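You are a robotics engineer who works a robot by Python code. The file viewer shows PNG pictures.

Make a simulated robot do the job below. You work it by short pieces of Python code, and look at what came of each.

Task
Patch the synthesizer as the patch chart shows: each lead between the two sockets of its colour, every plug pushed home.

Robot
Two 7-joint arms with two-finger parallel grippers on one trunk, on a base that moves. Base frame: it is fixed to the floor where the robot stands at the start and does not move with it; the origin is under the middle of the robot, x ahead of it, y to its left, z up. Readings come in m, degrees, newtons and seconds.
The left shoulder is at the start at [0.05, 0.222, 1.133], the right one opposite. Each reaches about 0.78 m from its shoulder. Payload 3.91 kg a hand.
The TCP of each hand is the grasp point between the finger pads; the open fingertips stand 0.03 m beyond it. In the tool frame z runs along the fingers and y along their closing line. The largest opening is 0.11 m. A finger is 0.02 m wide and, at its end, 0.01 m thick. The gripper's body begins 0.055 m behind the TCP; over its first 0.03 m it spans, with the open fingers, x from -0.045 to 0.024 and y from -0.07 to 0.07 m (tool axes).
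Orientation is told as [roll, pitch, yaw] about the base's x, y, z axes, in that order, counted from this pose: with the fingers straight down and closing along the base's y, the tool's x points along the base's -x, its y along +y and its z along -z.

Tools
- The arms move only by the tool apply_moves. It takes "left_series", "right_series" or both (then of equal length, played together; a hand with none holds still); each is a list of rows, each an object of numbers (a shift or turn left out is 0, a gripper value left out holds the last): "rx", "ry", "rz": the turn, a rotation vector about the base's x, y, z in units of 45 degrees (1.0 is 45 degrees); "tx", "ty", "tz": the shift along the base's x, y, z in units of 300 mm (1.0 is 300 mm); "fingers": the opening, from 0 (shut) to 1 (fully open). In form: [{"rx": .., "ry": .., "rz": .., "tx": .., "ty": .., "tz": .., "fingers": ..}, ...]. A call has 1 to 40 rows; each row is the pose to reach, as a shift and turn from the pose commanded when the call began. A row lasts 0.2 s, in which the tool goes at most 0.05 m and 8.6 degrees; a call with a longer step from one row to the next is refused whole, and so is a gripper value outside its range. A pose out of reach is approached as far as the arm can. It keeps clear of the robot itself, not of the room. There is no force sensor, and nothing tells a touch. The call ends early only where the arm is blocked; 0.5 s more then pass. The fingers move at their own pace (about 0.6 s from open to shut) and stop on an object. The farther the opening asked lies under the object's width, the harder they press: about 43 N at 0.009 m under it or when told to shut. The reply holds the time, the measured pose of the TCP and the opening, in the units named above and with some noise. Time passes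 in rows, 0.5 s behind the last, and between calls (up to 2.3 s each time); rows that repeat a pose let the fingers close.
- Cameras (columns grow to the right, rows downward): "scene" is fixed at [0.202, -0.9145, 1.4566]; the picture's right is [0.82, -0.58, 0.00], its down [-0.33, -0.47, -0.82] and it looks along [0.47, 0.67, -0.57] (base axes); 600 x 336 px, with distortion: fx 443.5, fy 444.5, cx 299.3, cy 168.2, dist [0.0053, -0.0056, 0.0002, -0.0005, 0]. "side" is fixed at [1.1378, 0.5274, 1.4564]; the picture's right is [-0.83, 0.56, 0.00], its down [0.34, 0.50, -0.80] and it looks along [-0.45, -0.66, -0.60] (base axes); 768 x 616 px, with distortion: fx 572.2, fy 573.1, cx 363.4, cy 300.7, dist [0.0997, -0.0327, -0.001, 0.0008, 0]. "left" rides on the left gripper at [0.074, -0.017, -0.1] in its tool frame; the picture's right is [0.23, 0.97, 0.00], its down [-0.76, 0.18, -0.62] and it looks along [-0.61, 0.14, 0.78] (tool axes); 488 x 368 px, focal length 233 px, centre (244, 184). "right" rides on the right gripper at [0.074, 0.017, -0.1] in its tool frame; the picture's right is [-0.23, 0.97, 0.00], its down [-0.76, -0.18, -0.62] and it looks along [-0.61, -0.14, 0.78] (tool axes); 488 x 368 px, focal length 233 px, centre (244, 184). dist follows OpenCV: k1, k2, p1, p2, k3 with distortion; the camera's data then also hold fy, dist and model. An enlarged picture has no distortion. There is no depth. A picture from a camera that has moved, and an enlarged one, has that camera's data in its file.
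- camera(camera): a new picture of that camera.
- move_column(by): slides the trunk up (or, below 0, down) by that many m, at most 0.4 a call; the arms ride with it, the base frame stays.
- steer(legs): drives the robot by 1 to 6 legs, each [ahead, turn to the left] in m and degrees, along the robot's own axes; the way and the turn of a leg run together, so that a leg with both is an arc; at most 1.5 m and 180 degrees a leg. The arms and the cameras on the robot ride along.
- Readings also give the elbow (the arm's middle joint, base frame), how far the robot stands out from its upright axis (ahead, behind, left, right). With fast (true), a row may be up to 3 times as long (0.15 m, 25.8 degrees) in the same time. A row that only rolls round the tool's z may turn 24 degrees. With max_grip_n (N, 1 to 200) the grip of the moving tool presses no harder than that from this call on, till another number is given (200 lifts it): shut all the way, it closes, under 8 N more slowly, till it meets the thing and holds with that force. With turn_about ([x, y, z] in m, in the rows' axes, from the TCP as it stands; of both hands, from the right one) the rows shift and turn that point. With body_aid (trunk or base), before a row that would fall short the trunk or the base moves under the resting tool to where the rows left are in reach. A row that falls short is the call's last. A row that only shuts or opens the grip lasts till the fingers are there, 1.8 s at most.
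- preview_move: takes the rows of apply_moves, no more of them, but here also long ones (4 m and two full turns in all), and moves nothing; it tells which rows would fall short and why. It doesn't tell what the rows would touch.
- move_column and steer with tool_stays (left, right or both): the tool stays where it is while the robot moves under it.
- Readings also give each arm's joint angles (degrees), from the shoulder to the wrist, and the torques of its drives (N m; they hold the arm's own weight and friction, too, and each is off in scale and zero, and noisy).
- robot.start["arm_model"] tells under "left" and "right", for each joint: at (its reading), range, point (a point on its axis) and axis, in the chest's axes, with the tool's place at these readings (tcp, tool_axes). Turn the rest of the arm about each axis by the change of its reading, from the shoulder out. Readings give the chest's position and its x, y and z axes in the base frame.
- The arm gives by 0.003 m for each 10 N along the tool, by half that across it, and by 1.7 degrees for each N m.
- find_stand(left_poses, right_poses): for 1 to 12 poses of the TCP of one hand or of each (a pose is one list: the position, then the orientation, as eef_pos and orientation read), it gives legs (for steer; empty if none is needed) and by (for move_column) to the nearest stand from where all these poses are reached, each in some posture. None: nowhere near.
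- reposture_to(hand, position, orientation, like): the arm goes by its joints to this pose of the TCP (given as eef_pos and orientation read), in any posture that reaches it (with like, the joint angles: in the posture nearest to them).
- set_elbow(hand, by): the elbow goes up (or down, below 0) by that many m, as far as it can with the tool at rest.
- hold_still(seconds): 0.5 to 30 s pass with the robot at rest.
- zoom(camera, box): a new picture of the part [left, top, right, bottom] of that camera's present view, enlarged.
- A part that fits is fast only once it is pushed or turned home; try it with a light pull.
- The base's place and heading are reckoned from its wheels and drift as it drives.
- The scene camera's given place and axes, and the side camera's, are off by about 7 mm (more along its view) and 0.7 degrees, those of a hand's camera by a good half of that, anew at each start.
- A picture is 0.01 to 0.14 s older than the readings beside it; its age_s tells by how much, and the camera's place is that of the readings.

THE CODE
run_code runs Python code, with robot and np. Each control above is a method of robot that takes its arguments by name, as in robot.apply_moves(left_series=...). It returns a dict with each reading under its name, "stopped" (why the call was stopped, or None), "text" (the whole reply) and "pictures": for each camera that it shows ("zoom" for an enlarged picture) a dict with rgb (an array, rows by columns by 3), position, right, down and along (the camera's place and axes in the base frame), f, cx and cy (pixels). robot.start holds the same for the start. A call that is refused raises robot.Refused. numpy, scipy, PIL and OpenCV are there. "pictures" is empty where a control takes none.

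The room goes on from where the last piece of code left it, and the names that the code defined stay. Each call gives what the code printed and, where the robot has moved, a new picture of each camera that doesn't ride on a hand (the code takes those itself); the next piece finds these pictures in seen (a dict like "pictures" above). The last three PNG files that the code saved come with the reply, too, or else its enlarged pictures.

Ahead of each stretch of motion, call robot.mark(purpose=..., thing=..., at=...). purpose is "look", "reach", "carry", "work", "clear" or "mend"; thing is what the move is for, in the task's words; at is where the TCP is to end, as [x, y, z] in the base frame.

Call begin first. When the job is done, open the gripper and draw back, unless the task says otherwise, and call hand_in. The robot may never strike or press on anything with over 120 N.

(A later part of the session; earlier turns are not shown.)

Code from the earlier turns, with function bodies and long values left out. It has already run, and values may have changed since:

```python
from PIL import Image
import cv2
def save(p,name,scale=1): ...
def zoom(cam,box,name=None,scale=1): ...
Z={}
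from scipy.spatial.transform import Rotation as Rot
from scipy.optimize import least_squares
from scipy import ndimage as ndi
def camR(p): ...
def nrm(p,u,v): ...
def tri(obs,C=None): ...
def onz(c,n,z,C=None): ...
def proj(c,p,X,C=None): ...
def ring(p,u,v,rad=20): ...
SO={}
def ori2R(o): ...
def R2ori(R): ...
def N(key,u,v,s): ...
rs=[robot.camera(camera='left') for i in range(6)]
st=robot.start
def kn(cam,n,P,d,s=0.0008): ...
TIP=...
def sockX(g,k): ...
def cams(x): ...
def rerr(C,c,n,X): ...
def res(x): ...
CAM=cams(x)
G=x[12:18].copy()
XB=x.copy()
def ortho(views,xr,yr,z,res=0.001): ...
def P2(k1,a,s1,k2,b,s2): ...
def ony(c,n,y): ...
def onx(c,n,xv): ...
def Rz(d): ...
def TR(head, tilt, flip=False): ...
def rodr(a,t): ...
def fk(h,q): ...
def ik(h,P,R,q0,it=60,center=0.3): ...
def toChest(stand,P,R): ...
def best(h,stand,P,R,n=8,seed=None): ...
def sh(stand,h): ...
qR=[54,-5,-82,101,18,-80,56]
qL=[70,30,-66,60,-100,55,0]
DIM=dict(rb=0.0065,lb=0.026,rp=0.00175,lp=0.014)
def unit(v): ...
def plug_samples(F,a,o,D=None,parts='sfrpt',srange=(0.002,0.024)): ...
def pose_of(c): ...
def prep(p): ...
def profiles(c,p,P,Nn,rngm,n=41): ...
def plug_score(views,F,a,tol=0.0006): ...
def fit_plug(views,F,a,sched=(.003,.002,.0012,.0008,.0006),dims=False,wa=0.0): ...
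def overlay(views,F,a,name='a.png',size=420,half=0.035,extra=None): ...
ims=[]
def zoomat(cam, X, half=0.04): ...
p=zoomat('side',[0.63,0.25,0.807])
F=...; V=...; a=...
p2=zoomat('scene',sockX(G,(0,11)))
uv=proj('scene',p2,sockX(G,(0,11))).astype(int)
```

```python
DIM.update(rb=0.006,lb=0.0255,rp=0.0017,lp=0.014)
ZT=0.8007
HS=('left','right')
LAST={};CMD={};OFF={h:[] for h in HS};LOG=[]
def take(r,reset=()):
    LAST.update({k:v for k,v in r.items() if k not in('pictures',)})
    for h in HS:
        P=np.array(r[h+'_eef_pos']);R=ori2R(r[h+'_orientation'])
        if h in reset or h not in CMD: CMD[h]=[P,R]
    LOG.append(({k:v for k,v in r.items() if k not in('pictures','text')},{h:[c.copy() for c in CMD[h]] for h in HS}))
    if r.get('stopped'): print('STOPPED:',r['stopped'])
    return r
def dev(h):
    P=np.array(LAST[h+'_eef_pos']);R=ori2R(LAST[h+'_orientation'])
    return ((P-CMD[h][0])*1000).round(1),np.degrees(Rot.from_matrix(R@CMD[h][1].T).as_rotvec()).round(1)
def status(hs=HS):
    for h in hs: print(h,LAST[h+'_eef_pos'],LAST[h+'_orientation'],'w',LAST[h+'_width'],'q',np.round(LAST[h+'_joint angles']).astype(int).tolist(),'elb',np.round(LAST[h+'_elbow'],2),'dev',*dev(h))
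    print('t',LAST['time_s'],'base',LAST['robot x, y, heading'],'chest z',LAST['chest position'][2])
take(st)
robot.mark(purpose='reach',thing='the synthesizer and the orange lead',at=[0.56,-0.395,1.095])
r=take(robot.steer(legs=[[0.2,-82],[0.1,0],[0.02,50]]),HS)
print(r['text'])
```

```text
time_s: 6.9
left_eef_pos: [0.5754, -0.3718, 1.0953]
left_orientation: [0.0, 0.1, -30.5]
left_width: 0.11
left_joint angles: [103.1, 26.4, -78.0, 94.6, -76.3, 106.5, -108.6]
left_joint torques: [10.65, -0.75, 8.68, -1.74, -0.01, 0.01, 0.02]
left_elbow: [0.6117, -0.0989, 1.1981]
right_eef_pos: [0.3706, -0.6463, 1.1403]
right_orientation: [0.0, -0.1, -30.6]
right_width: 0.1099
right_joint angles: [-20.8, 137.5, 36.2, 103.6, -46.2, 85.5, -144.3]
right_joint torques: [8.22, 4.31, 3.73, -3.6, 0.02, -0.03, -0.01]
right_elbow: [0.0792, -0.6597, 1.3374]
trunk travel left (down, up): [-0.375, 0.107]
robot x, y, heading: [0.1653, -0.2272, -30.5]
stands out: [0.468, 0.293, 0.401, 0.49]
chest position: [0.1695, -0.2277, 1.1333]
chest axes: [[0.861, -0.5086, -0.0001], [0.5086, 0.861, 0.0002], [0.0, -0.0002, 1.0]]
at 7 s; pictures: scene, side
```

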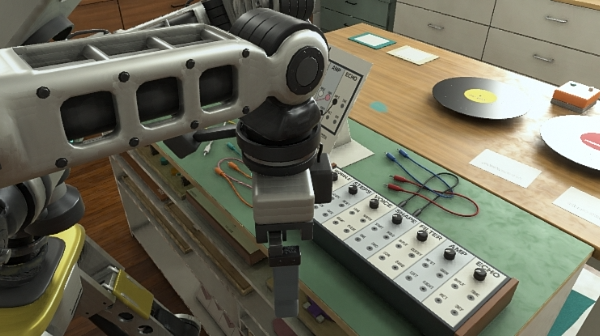

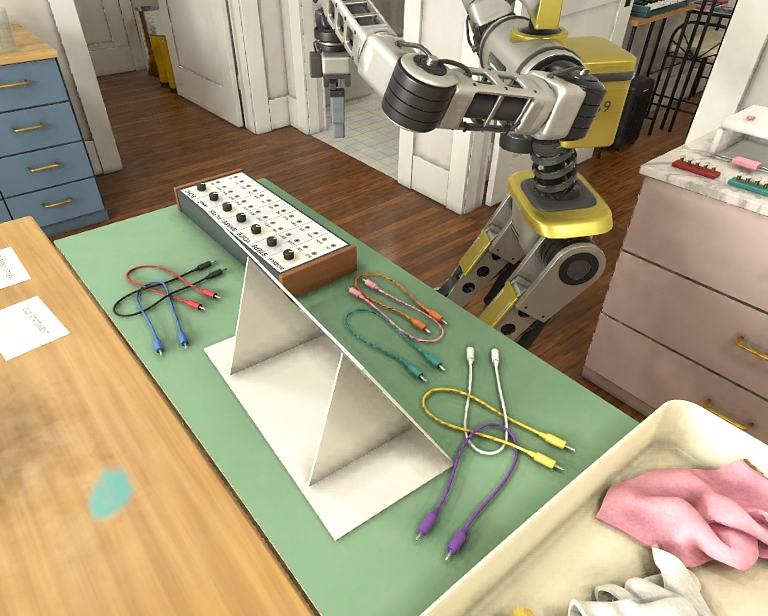

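```python
PLc,RLc=CMD['left'];PRc,RRc=CMD['right']
Z['f1']=zoomat('side',PLc+[0,0,-0.0],0.07);save(Z['f1'],'a.png',1.2)
Z['f2']=zoomat('scene',PRc+[0,0,-0.0],0.06);save(Z['f2'],'b.png',1.6)
l=robot.camera(camera='left')['pictures']['left'];rr=robot.camera(camera='right')['pictures']['right']
Image.fromarray(np.hstack([l['rgb'],rr['rgb']])).resize((1464,552),Image.LANCZOS).save('c.png')
for nm,key,c,s,P,R in(('L','f1','side',1.2,PLc,RLc),('R','f2','scene',1.6,PRc,RRc)):
    for d in([.009,.055,.03],[-.009,.055,.03],[.009,-.055,.03],[-.009,-.055,.03]): print(nm,d,(proj(c,Z[key],P+R@d)*s).round(0))
```

```text
L [0.009, 0.055, 0.03] [515. 559.]
L [-0.009, 0.055, 0.03] [443. 561.]
L [0.009, -0.055, 0.03] [497. 407.]
L [-0.009, -0.055, 0.03] [431. 409.]
R [0.009, 0.055, 0.03] [443. 203.]
R [-0.009, 0.055, 0.03] [512. 199.]
R [0.009, -0.055, 0.03] [454. 558.]
R [-0.009, -0.055, 0.03] [539. 552.]
at 7 s; pictures: a.png, b.png, c.png
```

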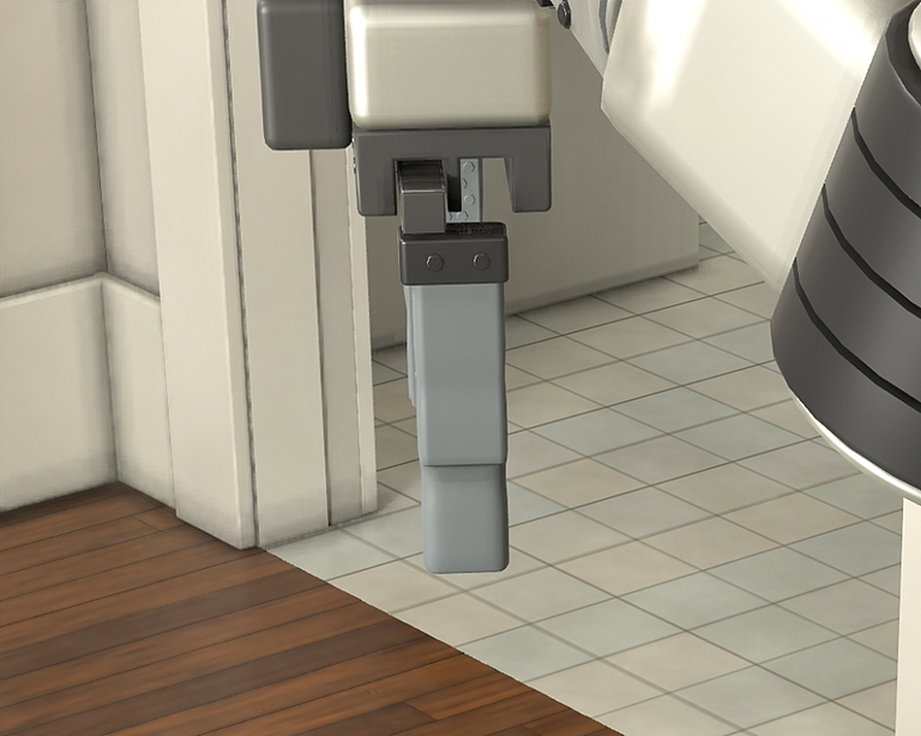

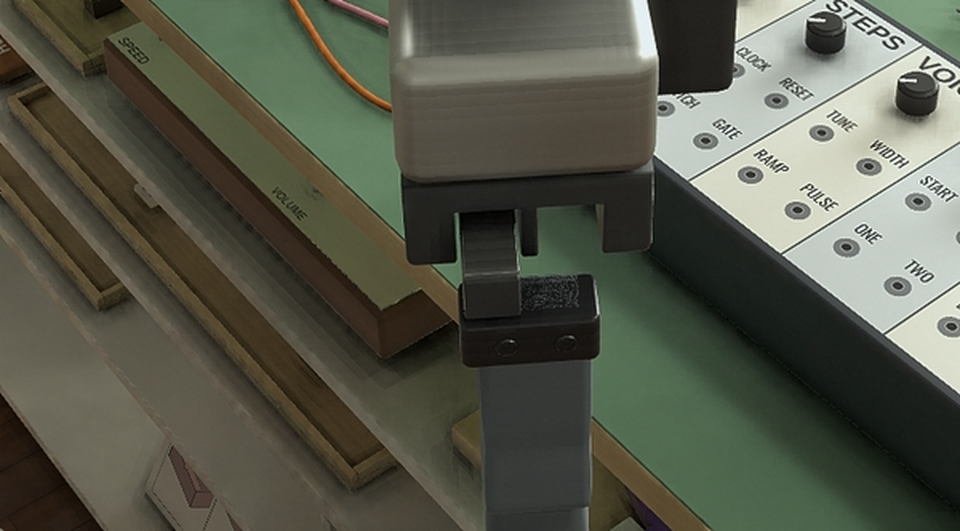

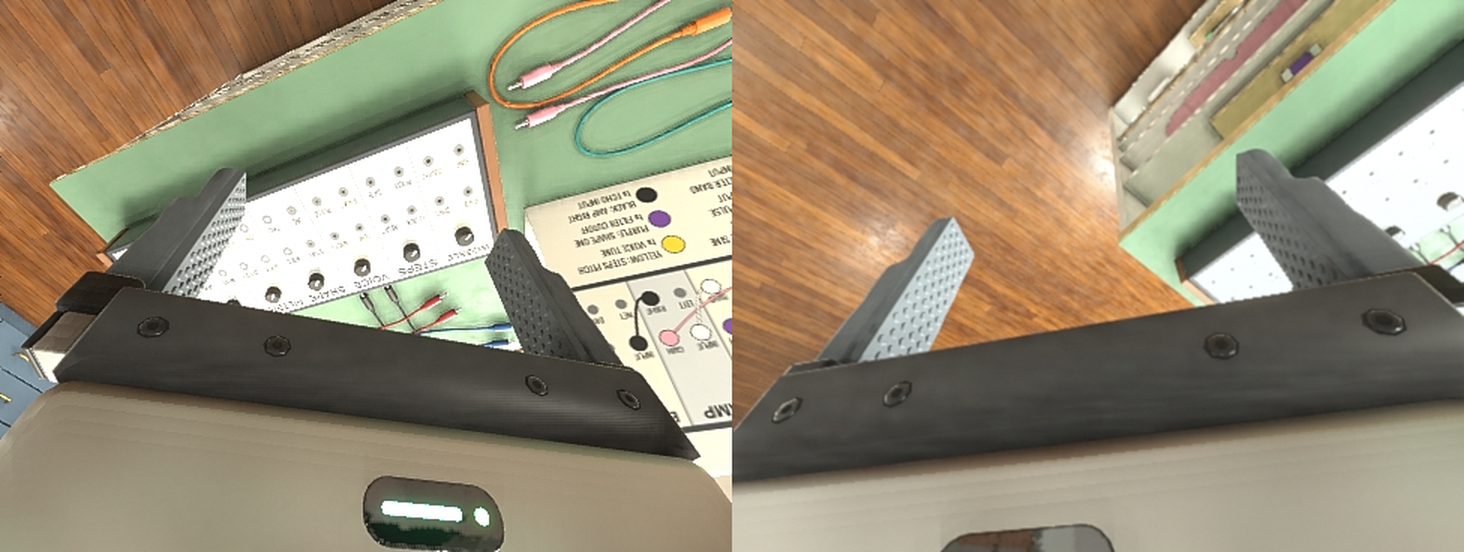

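```python
Z['l1']=zoom('left',[140,60,350,200],'a.png',2)
Z['l2']=zoom('left',[120,95,200,155]);Z['l3']=zoom('left',[300,135,380,195])
Z['r2']=zoom('right',[100,130,180,190]);Z['r3']=zoom('right',[310,85,390,145])
im=np.vstack([np.hstack([Z['l2']['rgb'],Z['l3']['rgb']]),np.hstack([Z['r2']['rgb'],Z['r3']['rgb']])]);Image.fromarray(im).save('b.png');print(im.shape)
Z['f2']=zoomat('scene',PRc+RRc@[0,-0.055,0.01],0.03);save(Z['f2'],'c.png',1)
for k in('l1','l2','l3','r2','r3'):print(k,{a:b for a,b in Z[k].items() if a!='rgb'})
```

```text
(736, 976, 3)
l1 {'position': array([ 0.502 , -0.3475,  1.1961]), 'right': array([ 0.2989,  0.9543, -0.0016]), 'down': array([ 0.7462, -0.2326,  0.6238]), 'along': array([ 0.5949, -0.1876, -0.7816]), 'f': 541.4, 'cx': 241.7, 'cy': 309.5, 'age_s': 0.026}
l2 {'position': array([ 0.502 , -0.3475,  1.1961]), 'right': array([ 0.2989,  0.9543, -0.0016]), 'down': array([ 0.7462, -0.2326,  0.6238]), 'along': array([ 0.5949, -0.1876, -0.7816]), 'f': 1421.1, 'cx': 756.4, 'cy': 543.9, 'age_s': 0.026}
l3 {'position': array([ 0.502 , -0.3475,  1.1961]), 'right': array([ 0.2989,  0.9543, -0.0016]), 'down': array([ 0.7462, -0.2326,  0.6238]), 'along': array([ 0.5949, -0.1876, -0.7816]), 'f': 1421.1, 'cx': -341.6, 'cy': 299.9, 'age_s': 0.026}
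r2 {'position': array([ 0.3154, -0.593 ,  1.2408]), 'right': array([6.906e-01, 7.232e-01, 7.000e-04]), 'down': array([ 0.5655, -0.5404,  0.6231]), 'along': array([ 0.451 , -0.4298, -0.7822]), 'f': 1421.1, 'cx': 878.4, 'cy': 330.4, 'age_s': 0.03}
r3 {'position': array([ 0.3154, -0.593 ,  1.2408]), 'right': array([6.906e-01, 7.232e-01, 7.000e-04]), 'down': array([ 0.5655, -0.5404,  0.6231]), 'along': array([ 0.451 , -0.4298, -0.7822]), 'f': 1421.1, 'cx': -402.6, 'cy': 604.9, 'age_s': 0.03}
at 7 s; pictures: a.png, b.png, c.png
```

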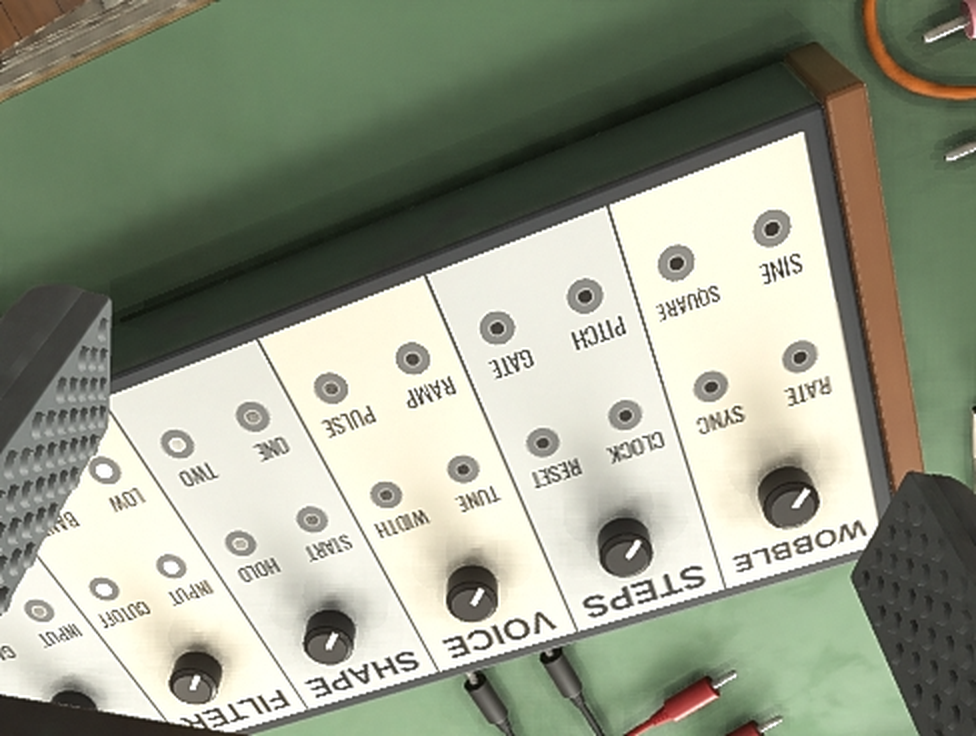

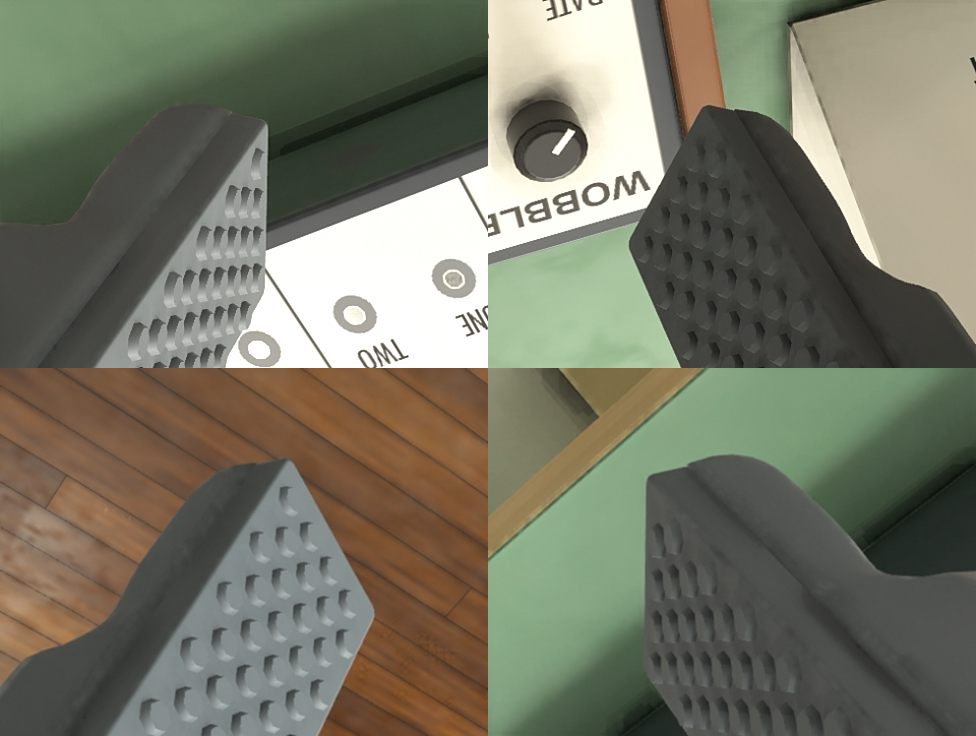

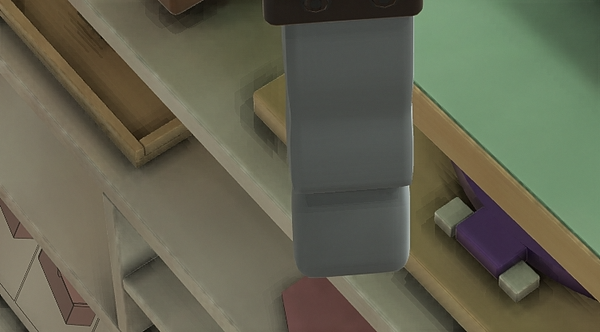

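```python
def nomcam(h):
    s=1 if h=='left' else -1
    al=unit([-0.6073,0.1420*s,0.7816]);rt=unit([0.2277*s,0.9737,0]);dn=np.cross(al,rt)
    return np.array([0.074,-0.0172*s,-0.1]),np.array([rt,dn,al]).T
NC={h:nomcam(h) for h in HS}
def cam2tool(h,p):
    R=camR(p)@NC[h][1].T;return np.array(p['position'])-R@NC[h][0],R
def avgpose(L):
    return np.mean([a for a,b in L],0),Rot.from_matrix([b for a,b in L]).mean().as_matrix()
STAND=1
SHOT=[]   # (stand,hand,P,R) in odometry frame
def shot(h,p=None,stand=None,rd=None):
    rd=rd or LAST;L=[(np.array(rd[h+'_eef_pos']),ori2R(rd[h+'_orientation']))]
    if p is not None: L.append(cam2tool(h,p))
    P,R=avgpose(L);SHOT.append((STAND if stand is None else stand,h,P,R));return len(SHOT)-1
OB_HW=[];OB_FT=[];OB_HT=[]  # hand cam sees world pt; fixed cam sees tool pt; hand cam sees own pad
s0L=shot('left',rs[0]['pictures']['left'],0,st);s0R=shot('right',dict(position=[0.3125,-0.2404,1.2409],right=[.2273,.9738,-.0007],down=[.7613,-.1773,.6238],along=[.6073,-.1424,-.7816]),0,st)
s1L=shot('left',Z['l1']);s1R=shot('right',Z['r2'])
# pad corner: (sx,sy,width)
for c,key,u,v,s,sh_,sx,sy in[('side','dL',176,602,1.4,s0L,-1,-1),('side','dL',242,581,1.4,s0L,1,-1),('side','dL',648,821,1.4,s0L,-1,1),('side','dR',301,652,1.4,s0R,-1,-1),('side','dR',362,638,1.4,s0R,1,-1),('side','dR',628,784,1.4,s0R,-1,1),
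  ('scene','sL',508,449,2,s0R,1,1),('scene','sL',578,432,2,s0R,-1,1),('scene','sL',316,192,2,s0L,1,1),('scene','sL',368,180,2,s0L,-1,1)]:
    OB_FT.append((c,N(key,u,v,s),sh_,(sx,sy,0.11),0.0005))
OB_FT.append(('side',N('f1',467,573,1.2),s1L,np.array([0,0.062,0.0297]),0.0007))
OB_FT.append(('scene',N('f2',351,275,1),s1R,np.array([0,-0.0635,0.029]),0.0007))
for h,key,u,v,sx,sy in[('left','l2',268,120,1,-1),('left','l2',265,291,-1,-1),('left','l3',218,104,1,1),('left','l3',140,243,-1,1),('right','r2',290,91,1,-1),('right','r2',376,246,-1,-1),('right','r3',159,107,1,1),('right','r3',156,308,-1,1)]:
    OB_HT.append((h,N(key,u,v,1),(sx,sy,0.11),0.0003))
for k,(u,v) in {(0,0):(772,228),(0,1):(676,263),(0,2):(585,296),(0,3):(497,328),(0,4):(412,358),(0,5):(331,388),(0,6):(253,417),(0,7):(177,444),(1,0):(800,356),(1,1):(711,386),(1,2):(625,415),(1,3):(543,442),(1,4):(463,469),(1,5):(386,495),(1,6):(312,520),(1,7):(240,544),(1,8):(171,566),(1,9):(103,588)}.items():
    OB_HW.append((s1L,N('l1',u+.3,v+.3,2),k,0.0003))
Z['l0']=rs[0]['pictures']['left']
for k,(u,v) in {'N1':(106,263),'T1':(412,349),'T2':(410,378),'W1':(397,281),'W2':(430,257),'Y1':(625,355),'Y2':(620,388)}.items(): OB_HW.append((s0L,N('l0',u,v,2),k,0.0015))
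OB_HW.append((s1L,N('l1',925,40,2),'N1',0.0006))
NST=2
def unpack(x):
    C=cams(x);g=x[12:18];i=21;HCAM={}
    for h in HS: HCAM[h]=(NC[h][0]+x[i:i+3],Rot.from_rotvec(x[i+3:i+6]).as_matrix()@NC[h][1]);i+=6
    T=[(np.zeros(3),np.eye(3))]
    for s in range(1,NST): T.append((np.array([x[i],x[i+1],x[i+2]]),Rz(np.degrees(x[i+3]))));i+=4
    SP=[]
    for s,h,P,R in SHOT:
        t,Q=T[s];SP.append((Q@(P+x[i:i+3])+t,Q@Rot.from_rotvec(x[i+3:i+6]).as_matrix()@R));i+=6
    return C,g,HCAM,T,SP
def tpt(x,d): return np.array([d[0]*(0.0098+x[19]),d[1]*(d[2]/2+x[20]),0.03]) if isinstance(d,tuple) else d
def res2(x):
    C,g,HCAM,T,SP=unpack(x);r=[x[0:3]/.007,x[3:6]/.012,x[6:9]/.007,x[9:12]/.012,[x[19]/.0005,x[20]/.0007]]
    for i in(21,27): r+=[x[i:i+3]/.003,x[i+3:i+6]/.006]
    i=33
    for s in range(1,NST): r.append(x[i:i+4]/[.05,.05,.0003,.05]);i+=4
    for s in SHOT: r+=[x[i:i+3]/.0006,x[i+3:i+6]/.0015];i+=6
    for k in SO:
        for c,n in SO[k]: r.append(rerr(C,c,n,sockX(g,k))/.00015)
    TX={}
    for k in TIP:
        X,e=tri(TIP[k],C);TX[k]=X
        for c,n in TIP[k]: r.append(rerr(C,c,n,X)/.0005)
        r.append([(X[2]-x[18])/.0005])
    for c,n,s,d,sg in OB_FT: P,R=SP[s];r.append(rerr(C,c,n,P+R@tpt(x,d))/sg)
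    for h,n,d,sg in OB_HT: r.append(rerr(HCAM,h,n,tpt(x,d))/sg)
    for s,n,k,sg in OB_HW:
        P,R=SP[s];X=sockX(g,k) if isinstance(k,tuple) else (TX[k] if isinstance(k,str) else k)
        r.append(rerr(HCAM,SHOT[s][1],n,(X-P)@R)/sg)
    return np.concatenate(r)
XC=None
def calib(show=True):
    global XC,CAM,G,HCAM,TW,SP,ZT
    x0=np.zeros(33+4*(NST-1)+6*len(SHOT));x0[:19]=XB
    if XC is not None: x0[:33]=XC[:33]
    sol=least_squares(res2,x0,x_scale=0.001,loss='soft_l1',f_scale=2);XC=sol.x
    CAM,G,HCAM,TW,SP=unpack(XC);ZT=XC[18]-0.006
    if show:
        sd=np.sqrt(np.diag(np.linalg.inv(sol.jac.T@sol.jac)))
        print('rms',np.sqrt((sol.fun**2).mean()).round(2),'max',np.abs(sol.fun).max().round(1),'G',G.round(4),'ZT',round(ZT,4),'sdz',sd[14].round(4),'pad',(XC[19:21]*1000).round(2))
        print('handcams',(XC[21:33]*1000).round(1),'sd',(sd[21:33]*1000).round(1));print('stands',(XC[33:33+4*(NST-1)]*1000).round(1),'sd',(sd[33:33+4*(NST-1)]*1000).round(1))
        print('last shots',(XC[-12:]*1000).round(1))
calib()
```

```text
rms 0.46 max 3.2 G [ 0.6393 -0.3037  0.8611  0.0709  0.0303  0.0458] ZT 0.8017 sdz 0.0007 pad [-0.11  0.66]
handcams [-0.5 -3.6 -4.1  4.5 -1.4  1.3 -9.7  0.1  4.4 -0.5 -0.8  0.6] sd [0.4 0.5 0.6 2.2 2.  1.9 0.8 0.9 0.7 5.2 5.9 3.4]
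stands [ 0.3 -6.5 -0.1  7.7] sd [1.3 1.8 0.3 2.6]
last shots [-0.1  0.2 -0.2  0.2 -0.  -0.3  0.1 -0.2 -0.1 -0.  -0.   0.1]
at 7 s; pictures: none, as the robot has not moved
```

```python
from scipy.interpolate import PchipInterpolator
from scipy.sparse import coo_matrix
from scipy.sparse.csgraph import dijkstra
def W2O(P,R): t,Q=TW[STAND];return Q.T@(np.asarray(P,float)-t),Q.T@R
def O2W(P,R): t,Q=TW[STAND];return Q@P+t,Q@R
def cmdW(h): return O2W(*CMD[h])
def measW(h): return O2W(np.array(LAST[h+'_eef_pos']),ori2R(LAST[h+'_orientation']))
def HC(h,pose=None):
    P,R=pose or cmdW(h);return (P+R@HCAM[h][0],R@HCAM[h][1])
FING={'left':1.0,'right':1.0}
def plan(wp,v=0.047,w=8.2,ramp=2.0,pad=0):
    # wp: {hand:[(P,R,width or None),...]} world frame; equal counts for both hands
    K=len(next(iter(wp.values())));D={};seg=np.full(K,0.3)
    for h,L in wp.items():
        P0,Rr=CMD[h];A=[np.r_[0,0,0,0,0,0,FING[h]]]
        for k,(P,R,f) in enumerate(L):
            P,R=W2O(P,R);A.append(np.r_[P-P0,Rot.from_matrix(R@Rr.T).as_rotvec(),A[-1][6] if f is None else f/0.11])
            seg[k]=max(seg[k],np.linalg.norm(A[-1][:3]-A[-2][:3])/v,np.degrees((Rot.from_rotvec(A[-1][3:6])*Rot.from_rotvec(A[-2][3:6]).inv()).magnitude())/w)
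        D[h]=np.array(A)
    kn=np.r_[0,np.cumsum(seg)];Fn={h:PchipInterpolator(kn,D[h]) for h in D}
    s=np.linspace(0,kn[-1],400);c=np.zeros(399)
    for h in D:
        Y=Fn[h](s);c=np.maximum(c,np.maximum(np.linalg.norm(np.diff(Y[:,:3],axis=0),axis=1)/v,np.degrees((Rot.from_rotvec(Y[1:,3:6])*Rot.from_rotvec(Y[:-1,3:6]).inv()).magnitude())/w))
    c=np.r_[0,np.cumsum(c+1e-6)];n=max(1,int(np.ceil(c[-1])))
    while True:
        i=np.arange(n)+.5;vel=np.minimum(1,np.minimum(i,n-i)/ramp)
        if vel.sum()>=c[-1]:break
        n+=1
    u=np.interp(np.cumsum(vel)/vel.sum()*c[-1],c,s);out={}
    for h in D:
        Y=Fn[h](u);Y[-1]=D[h][-1];Y=np.r_[Y,np.repeat(Y[-1:],pad,0)]
        out[h]=Y
    return out
def rows(Y): return [dict(tx=y[0]/.3,ty=y[1]/.3,tz=y[2]/.3,rx=y[3]/(np.pi/4),ry=y[4]/(np.pi/4),rz=y[5]/(np.pi/4),fingers=float(np.clip(y[6],0,1))) for y in Y]
def prev(left=None,right=None,**kw):
    out=plan({h:L for h,L in(('left',left),('right',right)) if L},**kw)
    n=len(next(iter(out.values())))
    if n>40: out={h:Y[np.linspace(0,n-1,40).round().astype(int)] for h,Y in out.items()}
    r=robot.preview_move(**{h+'_series':rows(Y) for h,Y in out.items()});print(n,'rows:',r['text']);return r
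def send(out,**kw):
    r=robot.apply_moves(**{h+'_series':rows(Y) for h,Y in out.items()},**kw)
    for h,Y in out.items():
        y=Y[-1];CMD[h]=[CMD[h][0]+y[:3],Rot.from_rotvec(y[3:6]).as_matrix()@CMD[h][1]];FING[h]=y[6]
    take(r);return r
def go(left=None,right=None,grip=None,**kw):
    out=plan({h:L for h,L in(('left',left),('right',right)) if L},**kw)
    n=len(next(iter(out.values())));assert n<=40,n
    return send(out,**({'max_grip_n':grip} if grip else {}))
def orthoraw(c,p,xr,yr,z,res):
    xs=np.arange(xr[1],xr[0],-res);ys=np.arange(yr[1],yr[0],-res)
    X=np.stack(list(np.meshgrid(xs,ys,indexing='ij'))+[np.full((len(xs),len(ys)),z)],-1);uv=proj(c,p,X)-.5
    return cv2.remap(np.asarray(p['rgb'],np.uint8),uv[...,0].astype('f'),uv[...,1].astype('f'),cv2.INTER_LINEAR),X
def trace(c,p,pts,z=None,res=0.0007,mg=0.04):
    z=z or ZT+0.002;pts=np.array(pts)
    im,X=orthoraw(c,p,(pts[:,0].min()-mg,pts[:,0].max()+mg),(pts[:,1].min()-mg,pts[:,1].max()+mg),z,res)
    lab=cv2.GaussianBlur(cv2.cvtColor(im,cv2.COLOR_RGB2LAB).astype('f')*[.4,1,1],(0,0),1.0);H,Wd=im.shape[:2]
    ij=[np.unravel_index(np.argmin(((X[...,:2]-q)**2).sum(2)),(H,Wd)) for q in pts]
    ref=lab[ij[0]];cost=np.clip(np.linalg.norm(lab-ref,axis=2)/15,0,4)**2;cost=cv2.GaussianBlur(cost,(0,0),1.5)+.3
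    idx=np.arange(H*Wd).reshape(H,Wd);I=[];J=[];V=[]
    for di,dj in((0,1),(1,0),(1,1),(1,-1)):
        a=idx[:H-di,max(0,-dj):Wd-max(0,dj)].ravel();b=a+di*Wd+dj;I+=[a];J+=[b];V+=[(cost.ravel()[a]+cost.ravel()[b])*np.hypot(di,dj)]
    Gm=coo_matrix((np.concatenate(V),(np.concatenate(I),np.concatenate(J))),(H*Wd,H*Wd)).tocsr()
    d,pr=dijkstra(Gm,directed=False,indices=idx[ij[0]],return_predecessors=True);k=idx[ij[-1]];L=[]
    while k>=0:L.append(k);k=pr[k]
    C=ndi.gaussian_filter1d(X.reshape(-1,3)[L[::-1]],5,axis=0,mode='nearest');s=np.r_[0,np.cumsum(np.linalg.norm(np.diff(C,axis=0),axis=1))]
    for sv in np.arange(0,s[-1],0.02):
        k=np.searchsorted(s,sv);u,v=(X[0,0,1]-C[k,1])/res,(X[0,0,0]-C[k,0])/res;cv2.circle(im,(int(u),int(v)),1,(0,0,255),-1)
        if round(sv*100)%4==0: cv2.putText(im,'%d'%round(sv*100),(int(u)+3,int(v)-4),0,.35,(0,0,0),1)
    return C,s,im
def along(C,s,sv):
    f=lambda t:np.array([np.interp(t,s,C[:,k]) for k in range(3)])
    d=f(sv+.008)-f(sv-.008);return f(sv),np.degrees(np.arctan2(d[1],d[0]))
pB=zoomat('side',[0.62,-0.12,0.8],0.11)
C,s,im=trace('side',pB,[(0.567,-0.085),(0.6,-0.26),(0.613,-0.085)]);Image.fromarray(im).resize((im.shape[1]*2,im.shape[0]*2)).save('a.png');print(s[-1])
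for sv in(.11,.12,.13,.14,.15,.16):print(sv,*along(C,s,sv))
Pk,hd=along(C,s,0.135)
prev(left=[([Pk[0],Pk[1],ZT+0.03+0.03],TR(hd,0,1),0.024)])
```

```text
0.04797947633157433
0.11 [ 0.61170861 -0.08448773  0.80366161] 0.0
0.12 [ 0.61170861 -0.08448773  0.80366161] 0.0
0.13 [ 0.61170861 -0.08448773  0.80366161] 0.0
0.14 [ 0.61170861 -0.08448773  0.80366161] 0.0
0.15 [ 0.61170861 -0.08448773  0.80366161] 0.0
0.16 [ 0.61170861 -0.08448773  0.80366161] 0.0
21 rows: left hand would fall short: row 9, 10, 11, 12, 13, 14, 15, 16, 17, 18, 19, 20, 21 (row 9: joint 7 at its end (1 is at the shoulder); short by 0.007 m and 3.0 degrees; another posture of the arm reaches the last pose; with body_aid the robot looks for a place from which the rows are in reach)
at 7 s; pictures: scene, side, a.png
```

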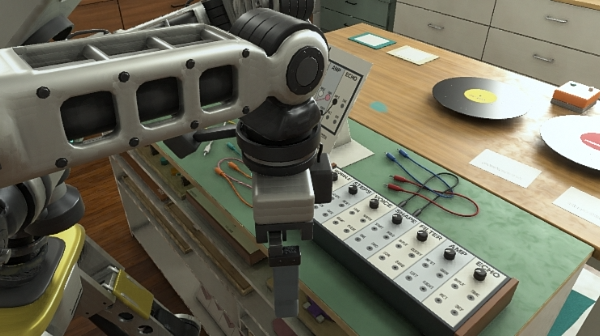

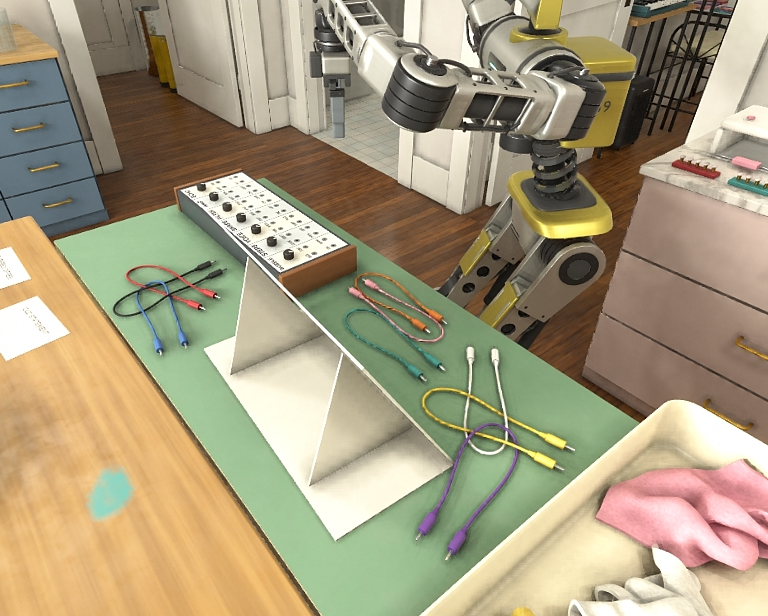

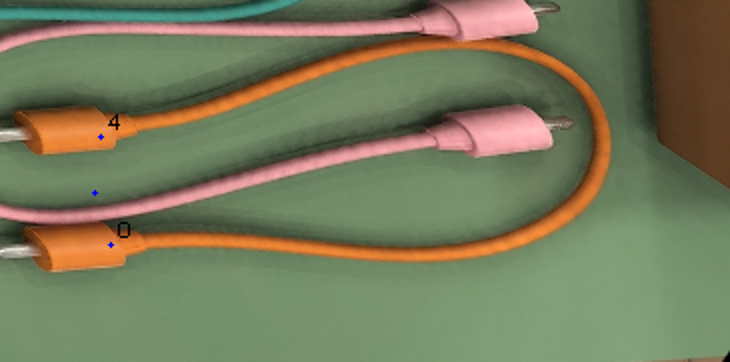

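```python
def trace(c,p,pts,z=None,res=0.0007,mg=0.04):
    z=z or ZT+0.002;pts=np.array(pts)
    im,X=orthoraw(c,p,(pts[:,0].min()-mg,pts[:,0].max()+mg),(pts[:,1].min()-mg,pts[:,1].max()+mg),z,res)
    lab=cv2.GaussianBlur(cv2.cvtColor(im,cv2.COLOR_RGB2LAB).astype('f')*[.4,1,1],(0,0),1.0);H,Wd=im.shape[:2]
    ij=[np.unravel_index(np.argmin(((X[...,:2]-q)**2).sum(2)),(H,Wd)) for q in pts]
    ref=lab[ij[0]];dd=np.linalg.norm(lab-ref,axis=2);cost=np.clip(dd/12,0,5)**3;cost=cv2.GaussianBlur(cost,(0,0),1.2)+.3
    for k,(i,j) in enumerate(ij):
        w=cost[i-7:i+8,j-7:j+8];a,b=np.unravel_index(w.argmin(),w.shape)
        if 0<k<len(ij)-1: ij[k]=(i-7+a,j-7+b)
    idx=np.arange(H*Wd).reshape(H,Wd);I=[];J=[];V=[]
    for di,dj in((0,1),(1,0),(1,1),(1,-1)):
        a=idx[:H-di,max(0,-dj):Wd-max(0,dj)].ravel();b=a+di*Wd+dj;I+=[a];J+=[b];V+=[(cost.ravel()[a]+cost.ravel()[b])*np.hypot(di,dj)]
    Gm=coo_matrix((np.concatenate(V),(np.concatenate(I),np.concatenate(J))),(H*Wd,H*Wd)).tocsr();L=[]
    for a,b in zip(ij[:-1],ij[1:]):
        d,pr=dijkstra(Gm,directed=False,indices=idx[b],return_predecessors=True);k=idx[a]
        while k>=0:L.append(k);k=pr[k]
    C=ndi.gaussian_filter1d(X.reshape(-1,3)[L],5,axis=0,mode='nearest');s=np.r_[0,np.cumsum(np.linalg.norm(np.diff(C,axis=0),axis=1))]
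    for sv in np.arange(0,s[-1],0.02):
        k=np.searchsorted(s,sv);u,v=(X[0,0,1]-C[k,1])/res,(X[0,0,0]-C[k,0])/res;cv2.circle(im,(int(u),int(v)),1,(0,0,255),-1)
        if round(sv*100)%4==0: cv2.putText(im,'%d'%round(sv*100),(int(u)+3,int(v)-4),0,.35,(0,0,0),1)
    return C,s,im
C,s,im=trace('side',pB,[(0.567,-0.092),(0.564,-0.19),(0.6,-0.256),(0.636,-0.2),(0.612,-0.089)]);Image.fromarray(im).resize((im.shape[1]*2,im.shape[0]*2)).save('a.png');print(s[-1])
for sv in(.11,.12,.13,.14,.15,.16):print(sv,*along(C,s,sv))
def stand_now(): return (LAST['chest position'][0],LAST['chest position'][1],LAST['robot x, y, heading'][2],LAST['chest position'][2])
def simpath(h,wps,q0=None,n=8,center=0.1):
    q=np.array(LAST[h+'_joint angles']) if q0 is None else np.array(q0,float);P0,R0_=fk(h,q)[:2]
    for P,R in wps:
        Pc,Rc=toChest(stand_now(),*W2O(P,R));rv=Rot.from_matrix(Rc@R0_.T).as_rotvec();mm=999;me=0
        for t in np.linspace(0,1,n+1)[1:]:
            q,e,mg,pts=ik(h,P0+t*(Pc-P0),Rot.from_rotvec(t*rv).as_matrix()@R0_,q,it=14,center=center);mm=min(mm,mg);me=max(me,e)
        P0,R0_=Pc,Rc;sn=stand_now();print('  ',np.round(P,3),q.round().astype(int).tolist(),'margin',round(mm),'err',round(me,4),'elbow',(Rz(sn[2])@pts[3]+[sn[0],sn[1],sn[3]]).round(2))
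    return q
Pk,hd=along(C,s,0.135)
simpath('left',[([Pk[0],Pk[1],ZT+0.03],TR(hd,0,1)),([Pk[0],Pk[1],1.15],TR(hd,0,1)),([0.66,-0.38,1.18],TR(-65,30,1))])
```

```text
0.37125988672298804
0.11 [ 0.56445093 -0.20270469  0.80366161] -84.70290102286526
0.12 [ 0.56583784 -0.21260482  0.80366161] -79.273728483908
0.13 [ 0.56820173 -0.22231624  0.80366161] -72.83317756909909
0.14 [ 0.57174098 -0.23166185  0.80366161] -65.37113291903322
0.15 [ 0.57654271 -0.24042059  0.80366161] -55.97947638746359
0.16 [ 0.58293152 -0.24808202  0.80366161] -42.149189906990536
   [ 0.57  -0.227  0.832] [83, 56, -106, 123, -106, 74, 31] margin 15 err 0.0 elbow [0.6  0.05 1.1 ]
   [ 0.57  -0.227  1.15 ] [125, 52, -90, 113, -58, 107, 26] margin 8 err 0.0 elbow [0.58 0.05 1.25]
   [ 0.66 -0.38  1.18] [120, 39, -90, 94, -77, 79, 23] margin 12 err 0.0 elbow [ 0.59 -0.02  1.25]
at 7 s; pictures: a.png
```

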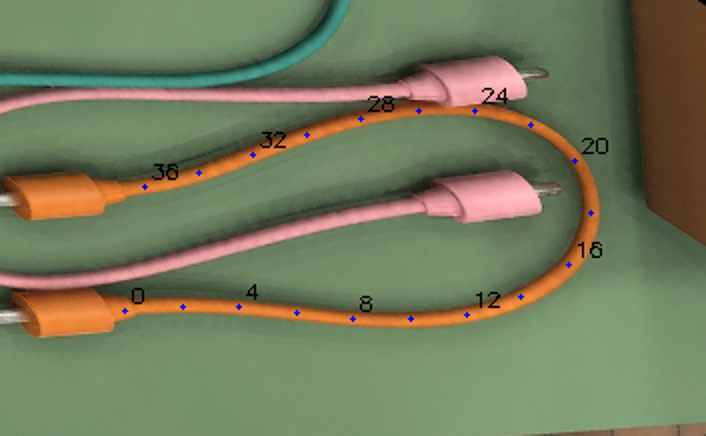

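```python
Pk,hd=along(C,s,0.13);RP=TR(hd,0,1)
robot.mark(purpose='reach',thing='orange lead',at=[Pk[0],Pk[1],ZT+0.03])
r=go(left=[([Pk[0],Pk[1],ZT+0.03+0.10],RP,0.03),([Pk[0],Pk[1],ZT+0.03+0.02],RP,0.024)],w=12 if 0 else 8.2)
status()
def zhand(h,X,half=0.04): return zoomat(h,X,half)
p=zoomat('left',Pk,0.05);pd_=zoomat('side',Pk+[0,0,0.02],0.05)
def mark(c,p,pts,col=(255,0,255),s=1,im=None):
    im=np.asarray(p['rgb'],np.uint8).copy() if im is None else im
    for q in proj(c,p,np.atleast_2d(pts)):
        if np.all(np.abs(q)<5000): cv2.circle(im,(int((q[0]-.5)*8),int((q[1]-.5)*8)),int(12*s),col,-1,cv2.LINE_AA,3)
    return im
def pads(h,pose=None,w=None):
    P,R=pose or cmdW(h);w=LAST[h+'_width'] if w is None else w
    return np.array([P+R@tpt(XC,(sx,sy,w)) for sx in(1,-1) for sy in(1,-1)])
def hcat(ims,H=None):
    H=H or max(i.shape[0] for i in ims)
    return np.hstack([cv2.resize(i,(int(i.shape[1]*H/i.shape[0]),H),interpolation=cv2.INTER_CUBIC) for i in ims])
pts=np.r_[pads('left'),C[::12]]
Image.fromarray(hcat([mark(HC('left'),p,pts),mark('side',pd_,pts)])).save('a.png')
```

```text
left [0.5643, -0.2186, 0.8532] [-0.2, 0.1, 106.4] w 0.0239 q [92, 57, -113, 126, -102, 73, 28] elb [0.6  0.06 1.13] dev [-1.9  1.6  1.5] [-0.  -0.2 -0.3]
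right [0.371, -0.6459, 1.1405] [0.0, 0.1, -30.5] w 0.1099 q [-21, 138, 36, 104, -46, 86, -144] elb [ 0.08 -0.66  1.34] dev [0.4 0.4 0.2] [0.1 0.2 0.1]
t 12.0 base [0.1653, -0.2272, -30.4] chest z 1.1312
at 12 s; pictures: scene, side, a.png
```

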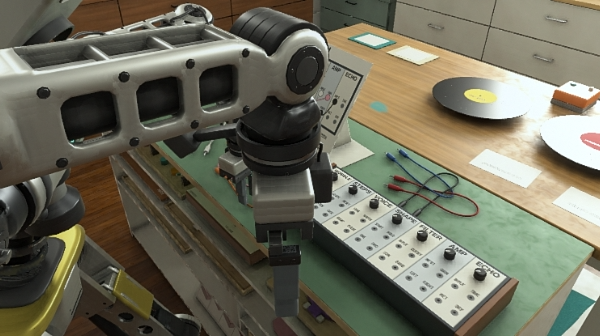

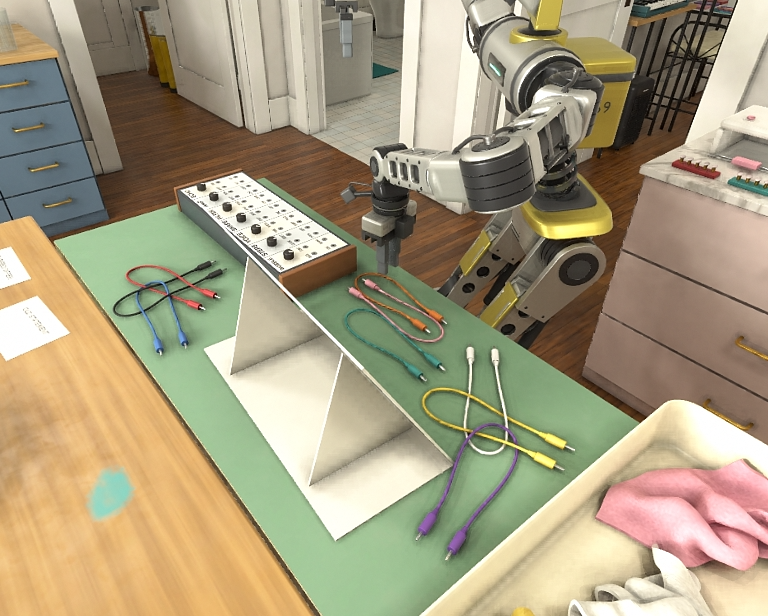

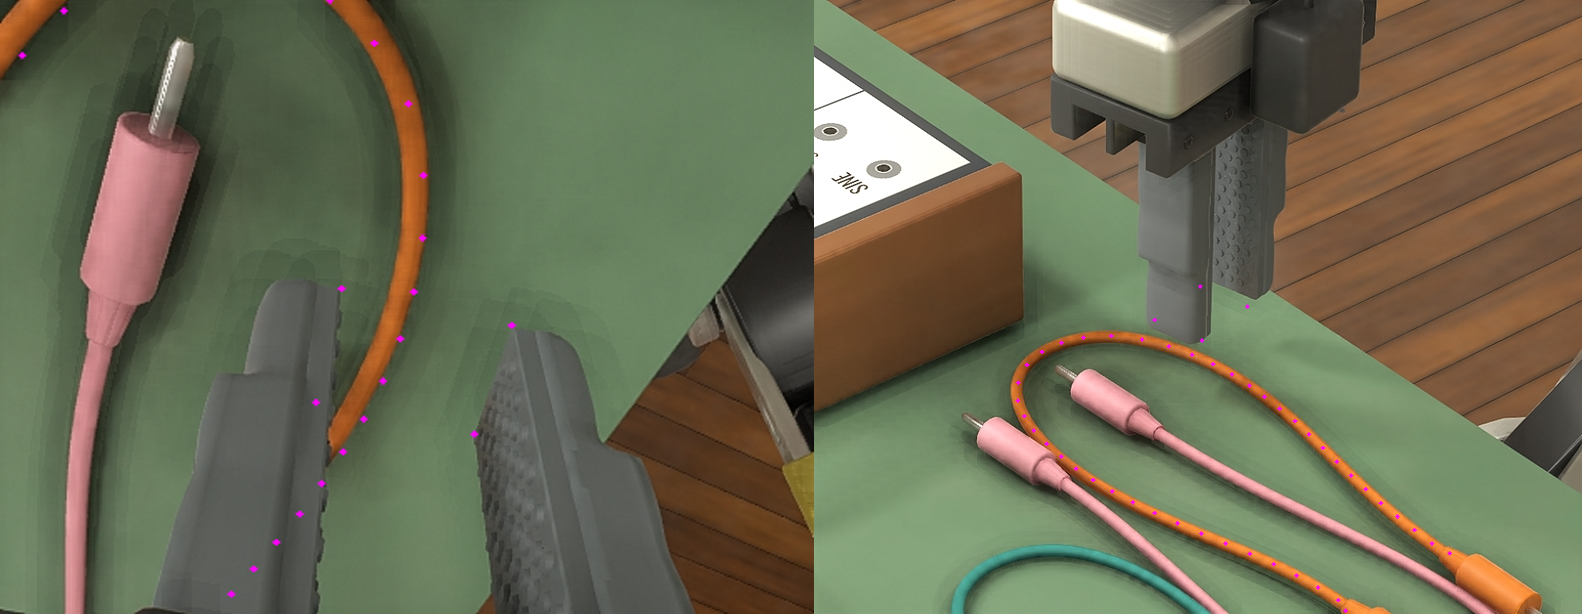

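```python
DEVS={h:[] for h in HS}
def addread(h,p=None,rd=None):
    L=[(np.array(LAST[h+'_eef_pos']),ori2R(LAST[h+'_orientation']))]
    if p is not None:L.append(cam2tool(h,p))
    for P,R in L: DEVS[h].append(np.r_[P-CMD[h][0],Rot.from_matrix(R@CMD[h][1].T).as_rotvec()])
def rebias(h,last=12):
    d=np.mean(DEVS[h][-last:],0);CMD[h]=[CMD[h][0]+d[:3],Rot.from_rotvec(d[3:]).as_matrix()@CMD[h][1]];DEVS[h]=[x-d for x in DEVS[h]]
    return (d*1000).round(1)
addread('left',p)
DEVS['left']+=[np.zeros(6),np.r_[cam2tool('left',Z['l1'])[0]-np.array([0.5754,-0.3718,1.0953]),0,0,0]]
print((np.array(DEVS['left'])*1000).round(1));print(rebias('left'))
s2L=shot('left',p);k=614/368
OB_FT+=[('side',nrm(pd_,396,338),s2L,(-1,-1,0.024),0.0005),('side',nrm(pd_,442,299),s2L,(-1,1,0.024),0.0005)]
OB_HT+=[('left',nrm(p,338/k,289/k),(1,-1,0.024),0.0003),('left',nrm(p,514/k,329/k),(1,1,0.024),0.0003),('left',nrm(p,475/k,433/k),(-1,1,0.024),0.0003)]
OB_HW.append((s2L,nrm(p,182/k,40/k),'N1',0.0004))
calib()
print('cmdW',cmdW('left')[0].round(4),'shot',SP[s2L][0].round(4))
C,s,im=trace('side',pB,[(0.567,-0.092),(0.564,-0.19),(0.6,-0.256),(0.636,-0.2),(0.612,-0.089)]);Pk,hd=along(C,s,0.13);print(Pk,hd)
```

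```text
[[-1.9  1.6  1.5 -0.7 -3.8 -5.7]
 [-3.1  2.4  1.  -1.3 -2.9 -1.6]
 [ 0.   0.   0.   0.   0.   0. ]
 [-1.   1.3  0.8  0.   0.   0. ]]
[-1.5  1.3  0.8 -0.5 -1.7 -1.8]
rms 0.48 max 3.2 G [ 0.6396 -0.3041  0.8607  0.0711  0.0304  0.0458] ZT 0.8012 sdz 0.0005 pad [-0.15  0.86]
handcams [-0.3 -3.6 -4.5  4.6 -1.4  1.1 -9.5  0.2  3.9 -0.4 -0.6  0.6] sd [0.4 0.4 0.5 2.  1.9 1.8 0.8 0.9 0.6 5.2 5.8 3.4]
stands [ 0.6 -7.1 -0.1  7.8] sd [1.  1.5 0.3 2.4]
last shots [-0.  -0.3 -0.2  0.  -0.   0.   0.1  0.1  0.3  0.   0.1  0.2]
cmdW [ 0.567  -0.2216  0.8525] shot [ 0.5661 -0.2208  0.8532]
[ 0.56827268 -0.22227868  0.8031726 ] -72.95207454050306
at 12 s; pictures: none, as the robot has not moved
```

```python
P,R=cmdW('left');Pt=np.array([Pk[0],Pk[1],P[2]-0.0215])
out=plan({'left':[(Pt,R,0.024)]},v=0.02)
Y=out['left'];y=Y[-1].copy();y[6]=0;out['left']=np.r_[Y,[y]]
r=send(out);status(['left'])
p=zoomat('left',Pk,0.03);pd_=zoomat('side',Pk+[0,0,0.01],0.04)
Image.fromarray(hcat([p['rgb'],pd_['rgb']],400)).save('a.png')
sn=stand_now()
for P,R in(((0.47,-0.55,1.03),TR(10,45)),((0.68,-0.45,0.895),TR(10,45)),((0.625,-0.3,0.895),TR(15,45))):
    Pc,Rc=toChest(sn,*W2O(P,R))
    for seed in([54,-5,-82,101,18,-80,56],[20,20,-40,100,20,-70,0]):
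        q,e,mg,pts=ik('right',Pc,Rc,seed,center=0.05);print(P,q.round(),round(e,4),round(mg),(Rz(sn[2])@pts[3]+[sn[0],sn[1],sn[3]]).round(2))
```

```text
left [0.5661, -0.2202, 0.8305] [-0.2, 0.1, 106.4] w 0.0028 q [89, 56, -114, 124, -105, 70, 28] elb [0.6  0.05 1.12] dev [ 0.1 -0.6 -0.5] [-0.  -0.1 -0.2]
t 13.4 base [0.1653, -0.2272, -30.4] chest z 1.1312
(0.47, -0.55, 1.03) [ 63.  56. -52. 134.  66. -72.  32.] 0.0 10 [ 0.12 -0.73  1.06]
(0.47, -0.55, 1.03) [ 45.  42. -29. 134.  60. -89.  23.] 0.0 10 [ 0.15 -0.7   0.98]
(0.68, -0.45, 0.895) [ 62.  14. -72.  86.  41. -57.  31.] 0.0 37 [ 0.3  -0.62  1.  ]
(0.68, -0.45, 0.895) [ 44.   3. -46.  86.  27. -70.  11.] 0.0 26 [ 0.29 -0.56  0.93]
(0.625, -0.3, 0.895) [ 59.   1. -79.  96.  28. -69.  46.] 0.0 24 [ 0.33 -0.56  0.98]
(0.625, -0.3, 0.895) [ 40.  -6. -60.  96.  15. -77.  26.] 0.0 17 [ 0.29 -0.5   0.91]
at 13 s; pictures: scene, side, a.png
```

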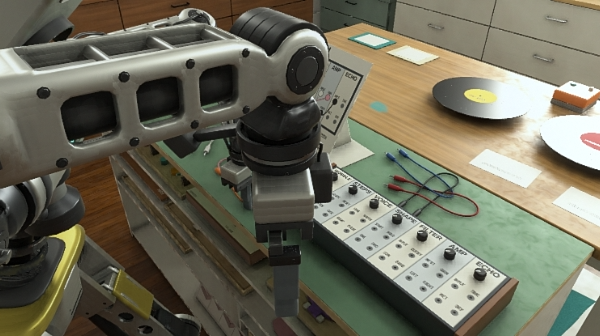

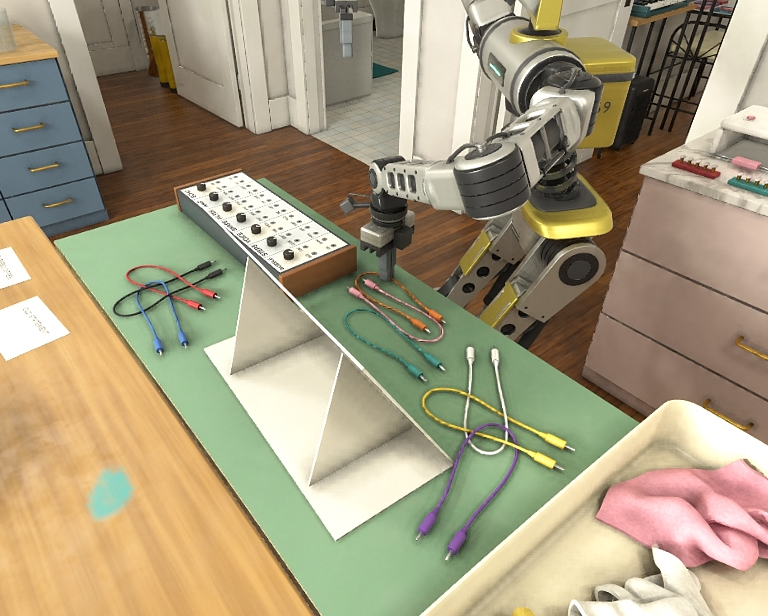

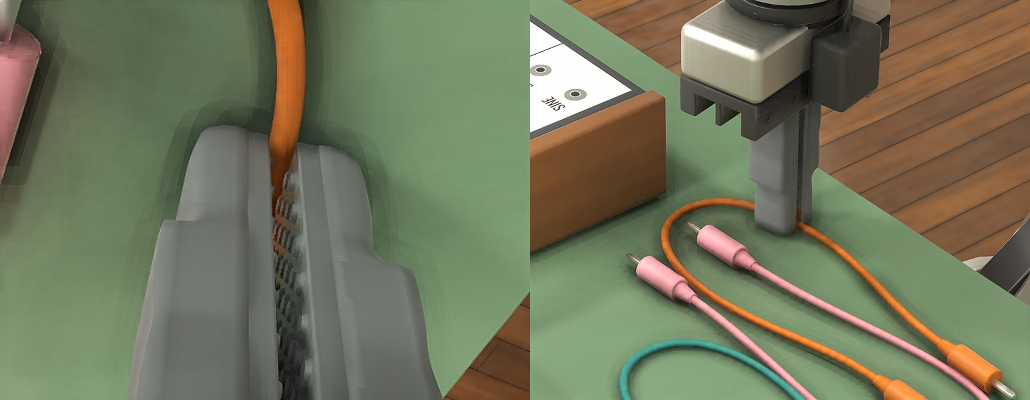

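```python
Pw,Rw=np.array([0.53,-0.55,1.02]),TR(10,45);Po,Ro=W2O(Pw,Rw)
Pc,Rc=toChest(sn,Po,Ro);q,e,mg,pts=ik('right',Pc,Rc,[50,25,-50,115,45,-75,25],center=0.02);print(q.round(),e)
q0=np.array(LAST['right_joint angles'])
for t in np.linspace(0,1,7):
    P,R,pts,_=fk('right',q0+t*(q-q0));print((Rz(sn[2])@P+[sn[0],sn[1],sn[3]]).round(2),end=' ')
robot.mark(purpose='reach',thing='plug of the orange lead',at=Po.tolist())
r=take(robot.reposture_to(hand='right',position=Po.tolist(),orientation=R2ori(Ro).tolist(),like=q.tolist()))
CMD['right']=[Po,Ro];status()
```

```text
[ 55.  40. -44. 122.  58. -80.  23.] 1.3053718207125786e-16
[ 0.37 -0.65  1.14] [ 0.4  -0.65  1.17] [ 0.42 -0.7   1.23] [ 0.43 -0.78  1.24] [ 0.46 -0.8   1.17] [ 0.52 -0.71  1.08] [ 0.53 -0.55  1.02] left [0.566, -0.2202, 0.8306] [-0.2, 0.0, 106.4] w 0.0028 q [89, 56, -114, 124, -105, 70, 28] elb [0.6  0.05 1.12] dev [ 0.  -0.6 -0.4] [ 0.1 -0.1 -0.2]
right [0.5252, -0.5465, 1.0212] [-0.5, -45.0, 9.8] w 0.1099 q [67, 47, -58, 122, 62, -71, 29] elb [ 0.17 -0.73  1.06] dev [0.  0.5 1.1] [-0.3 -0.1 -0.1]
t 18.4 base [0.1653, -0.2272, -30.4] chest z 1.134
at 18 s; pictures: scene, side
```

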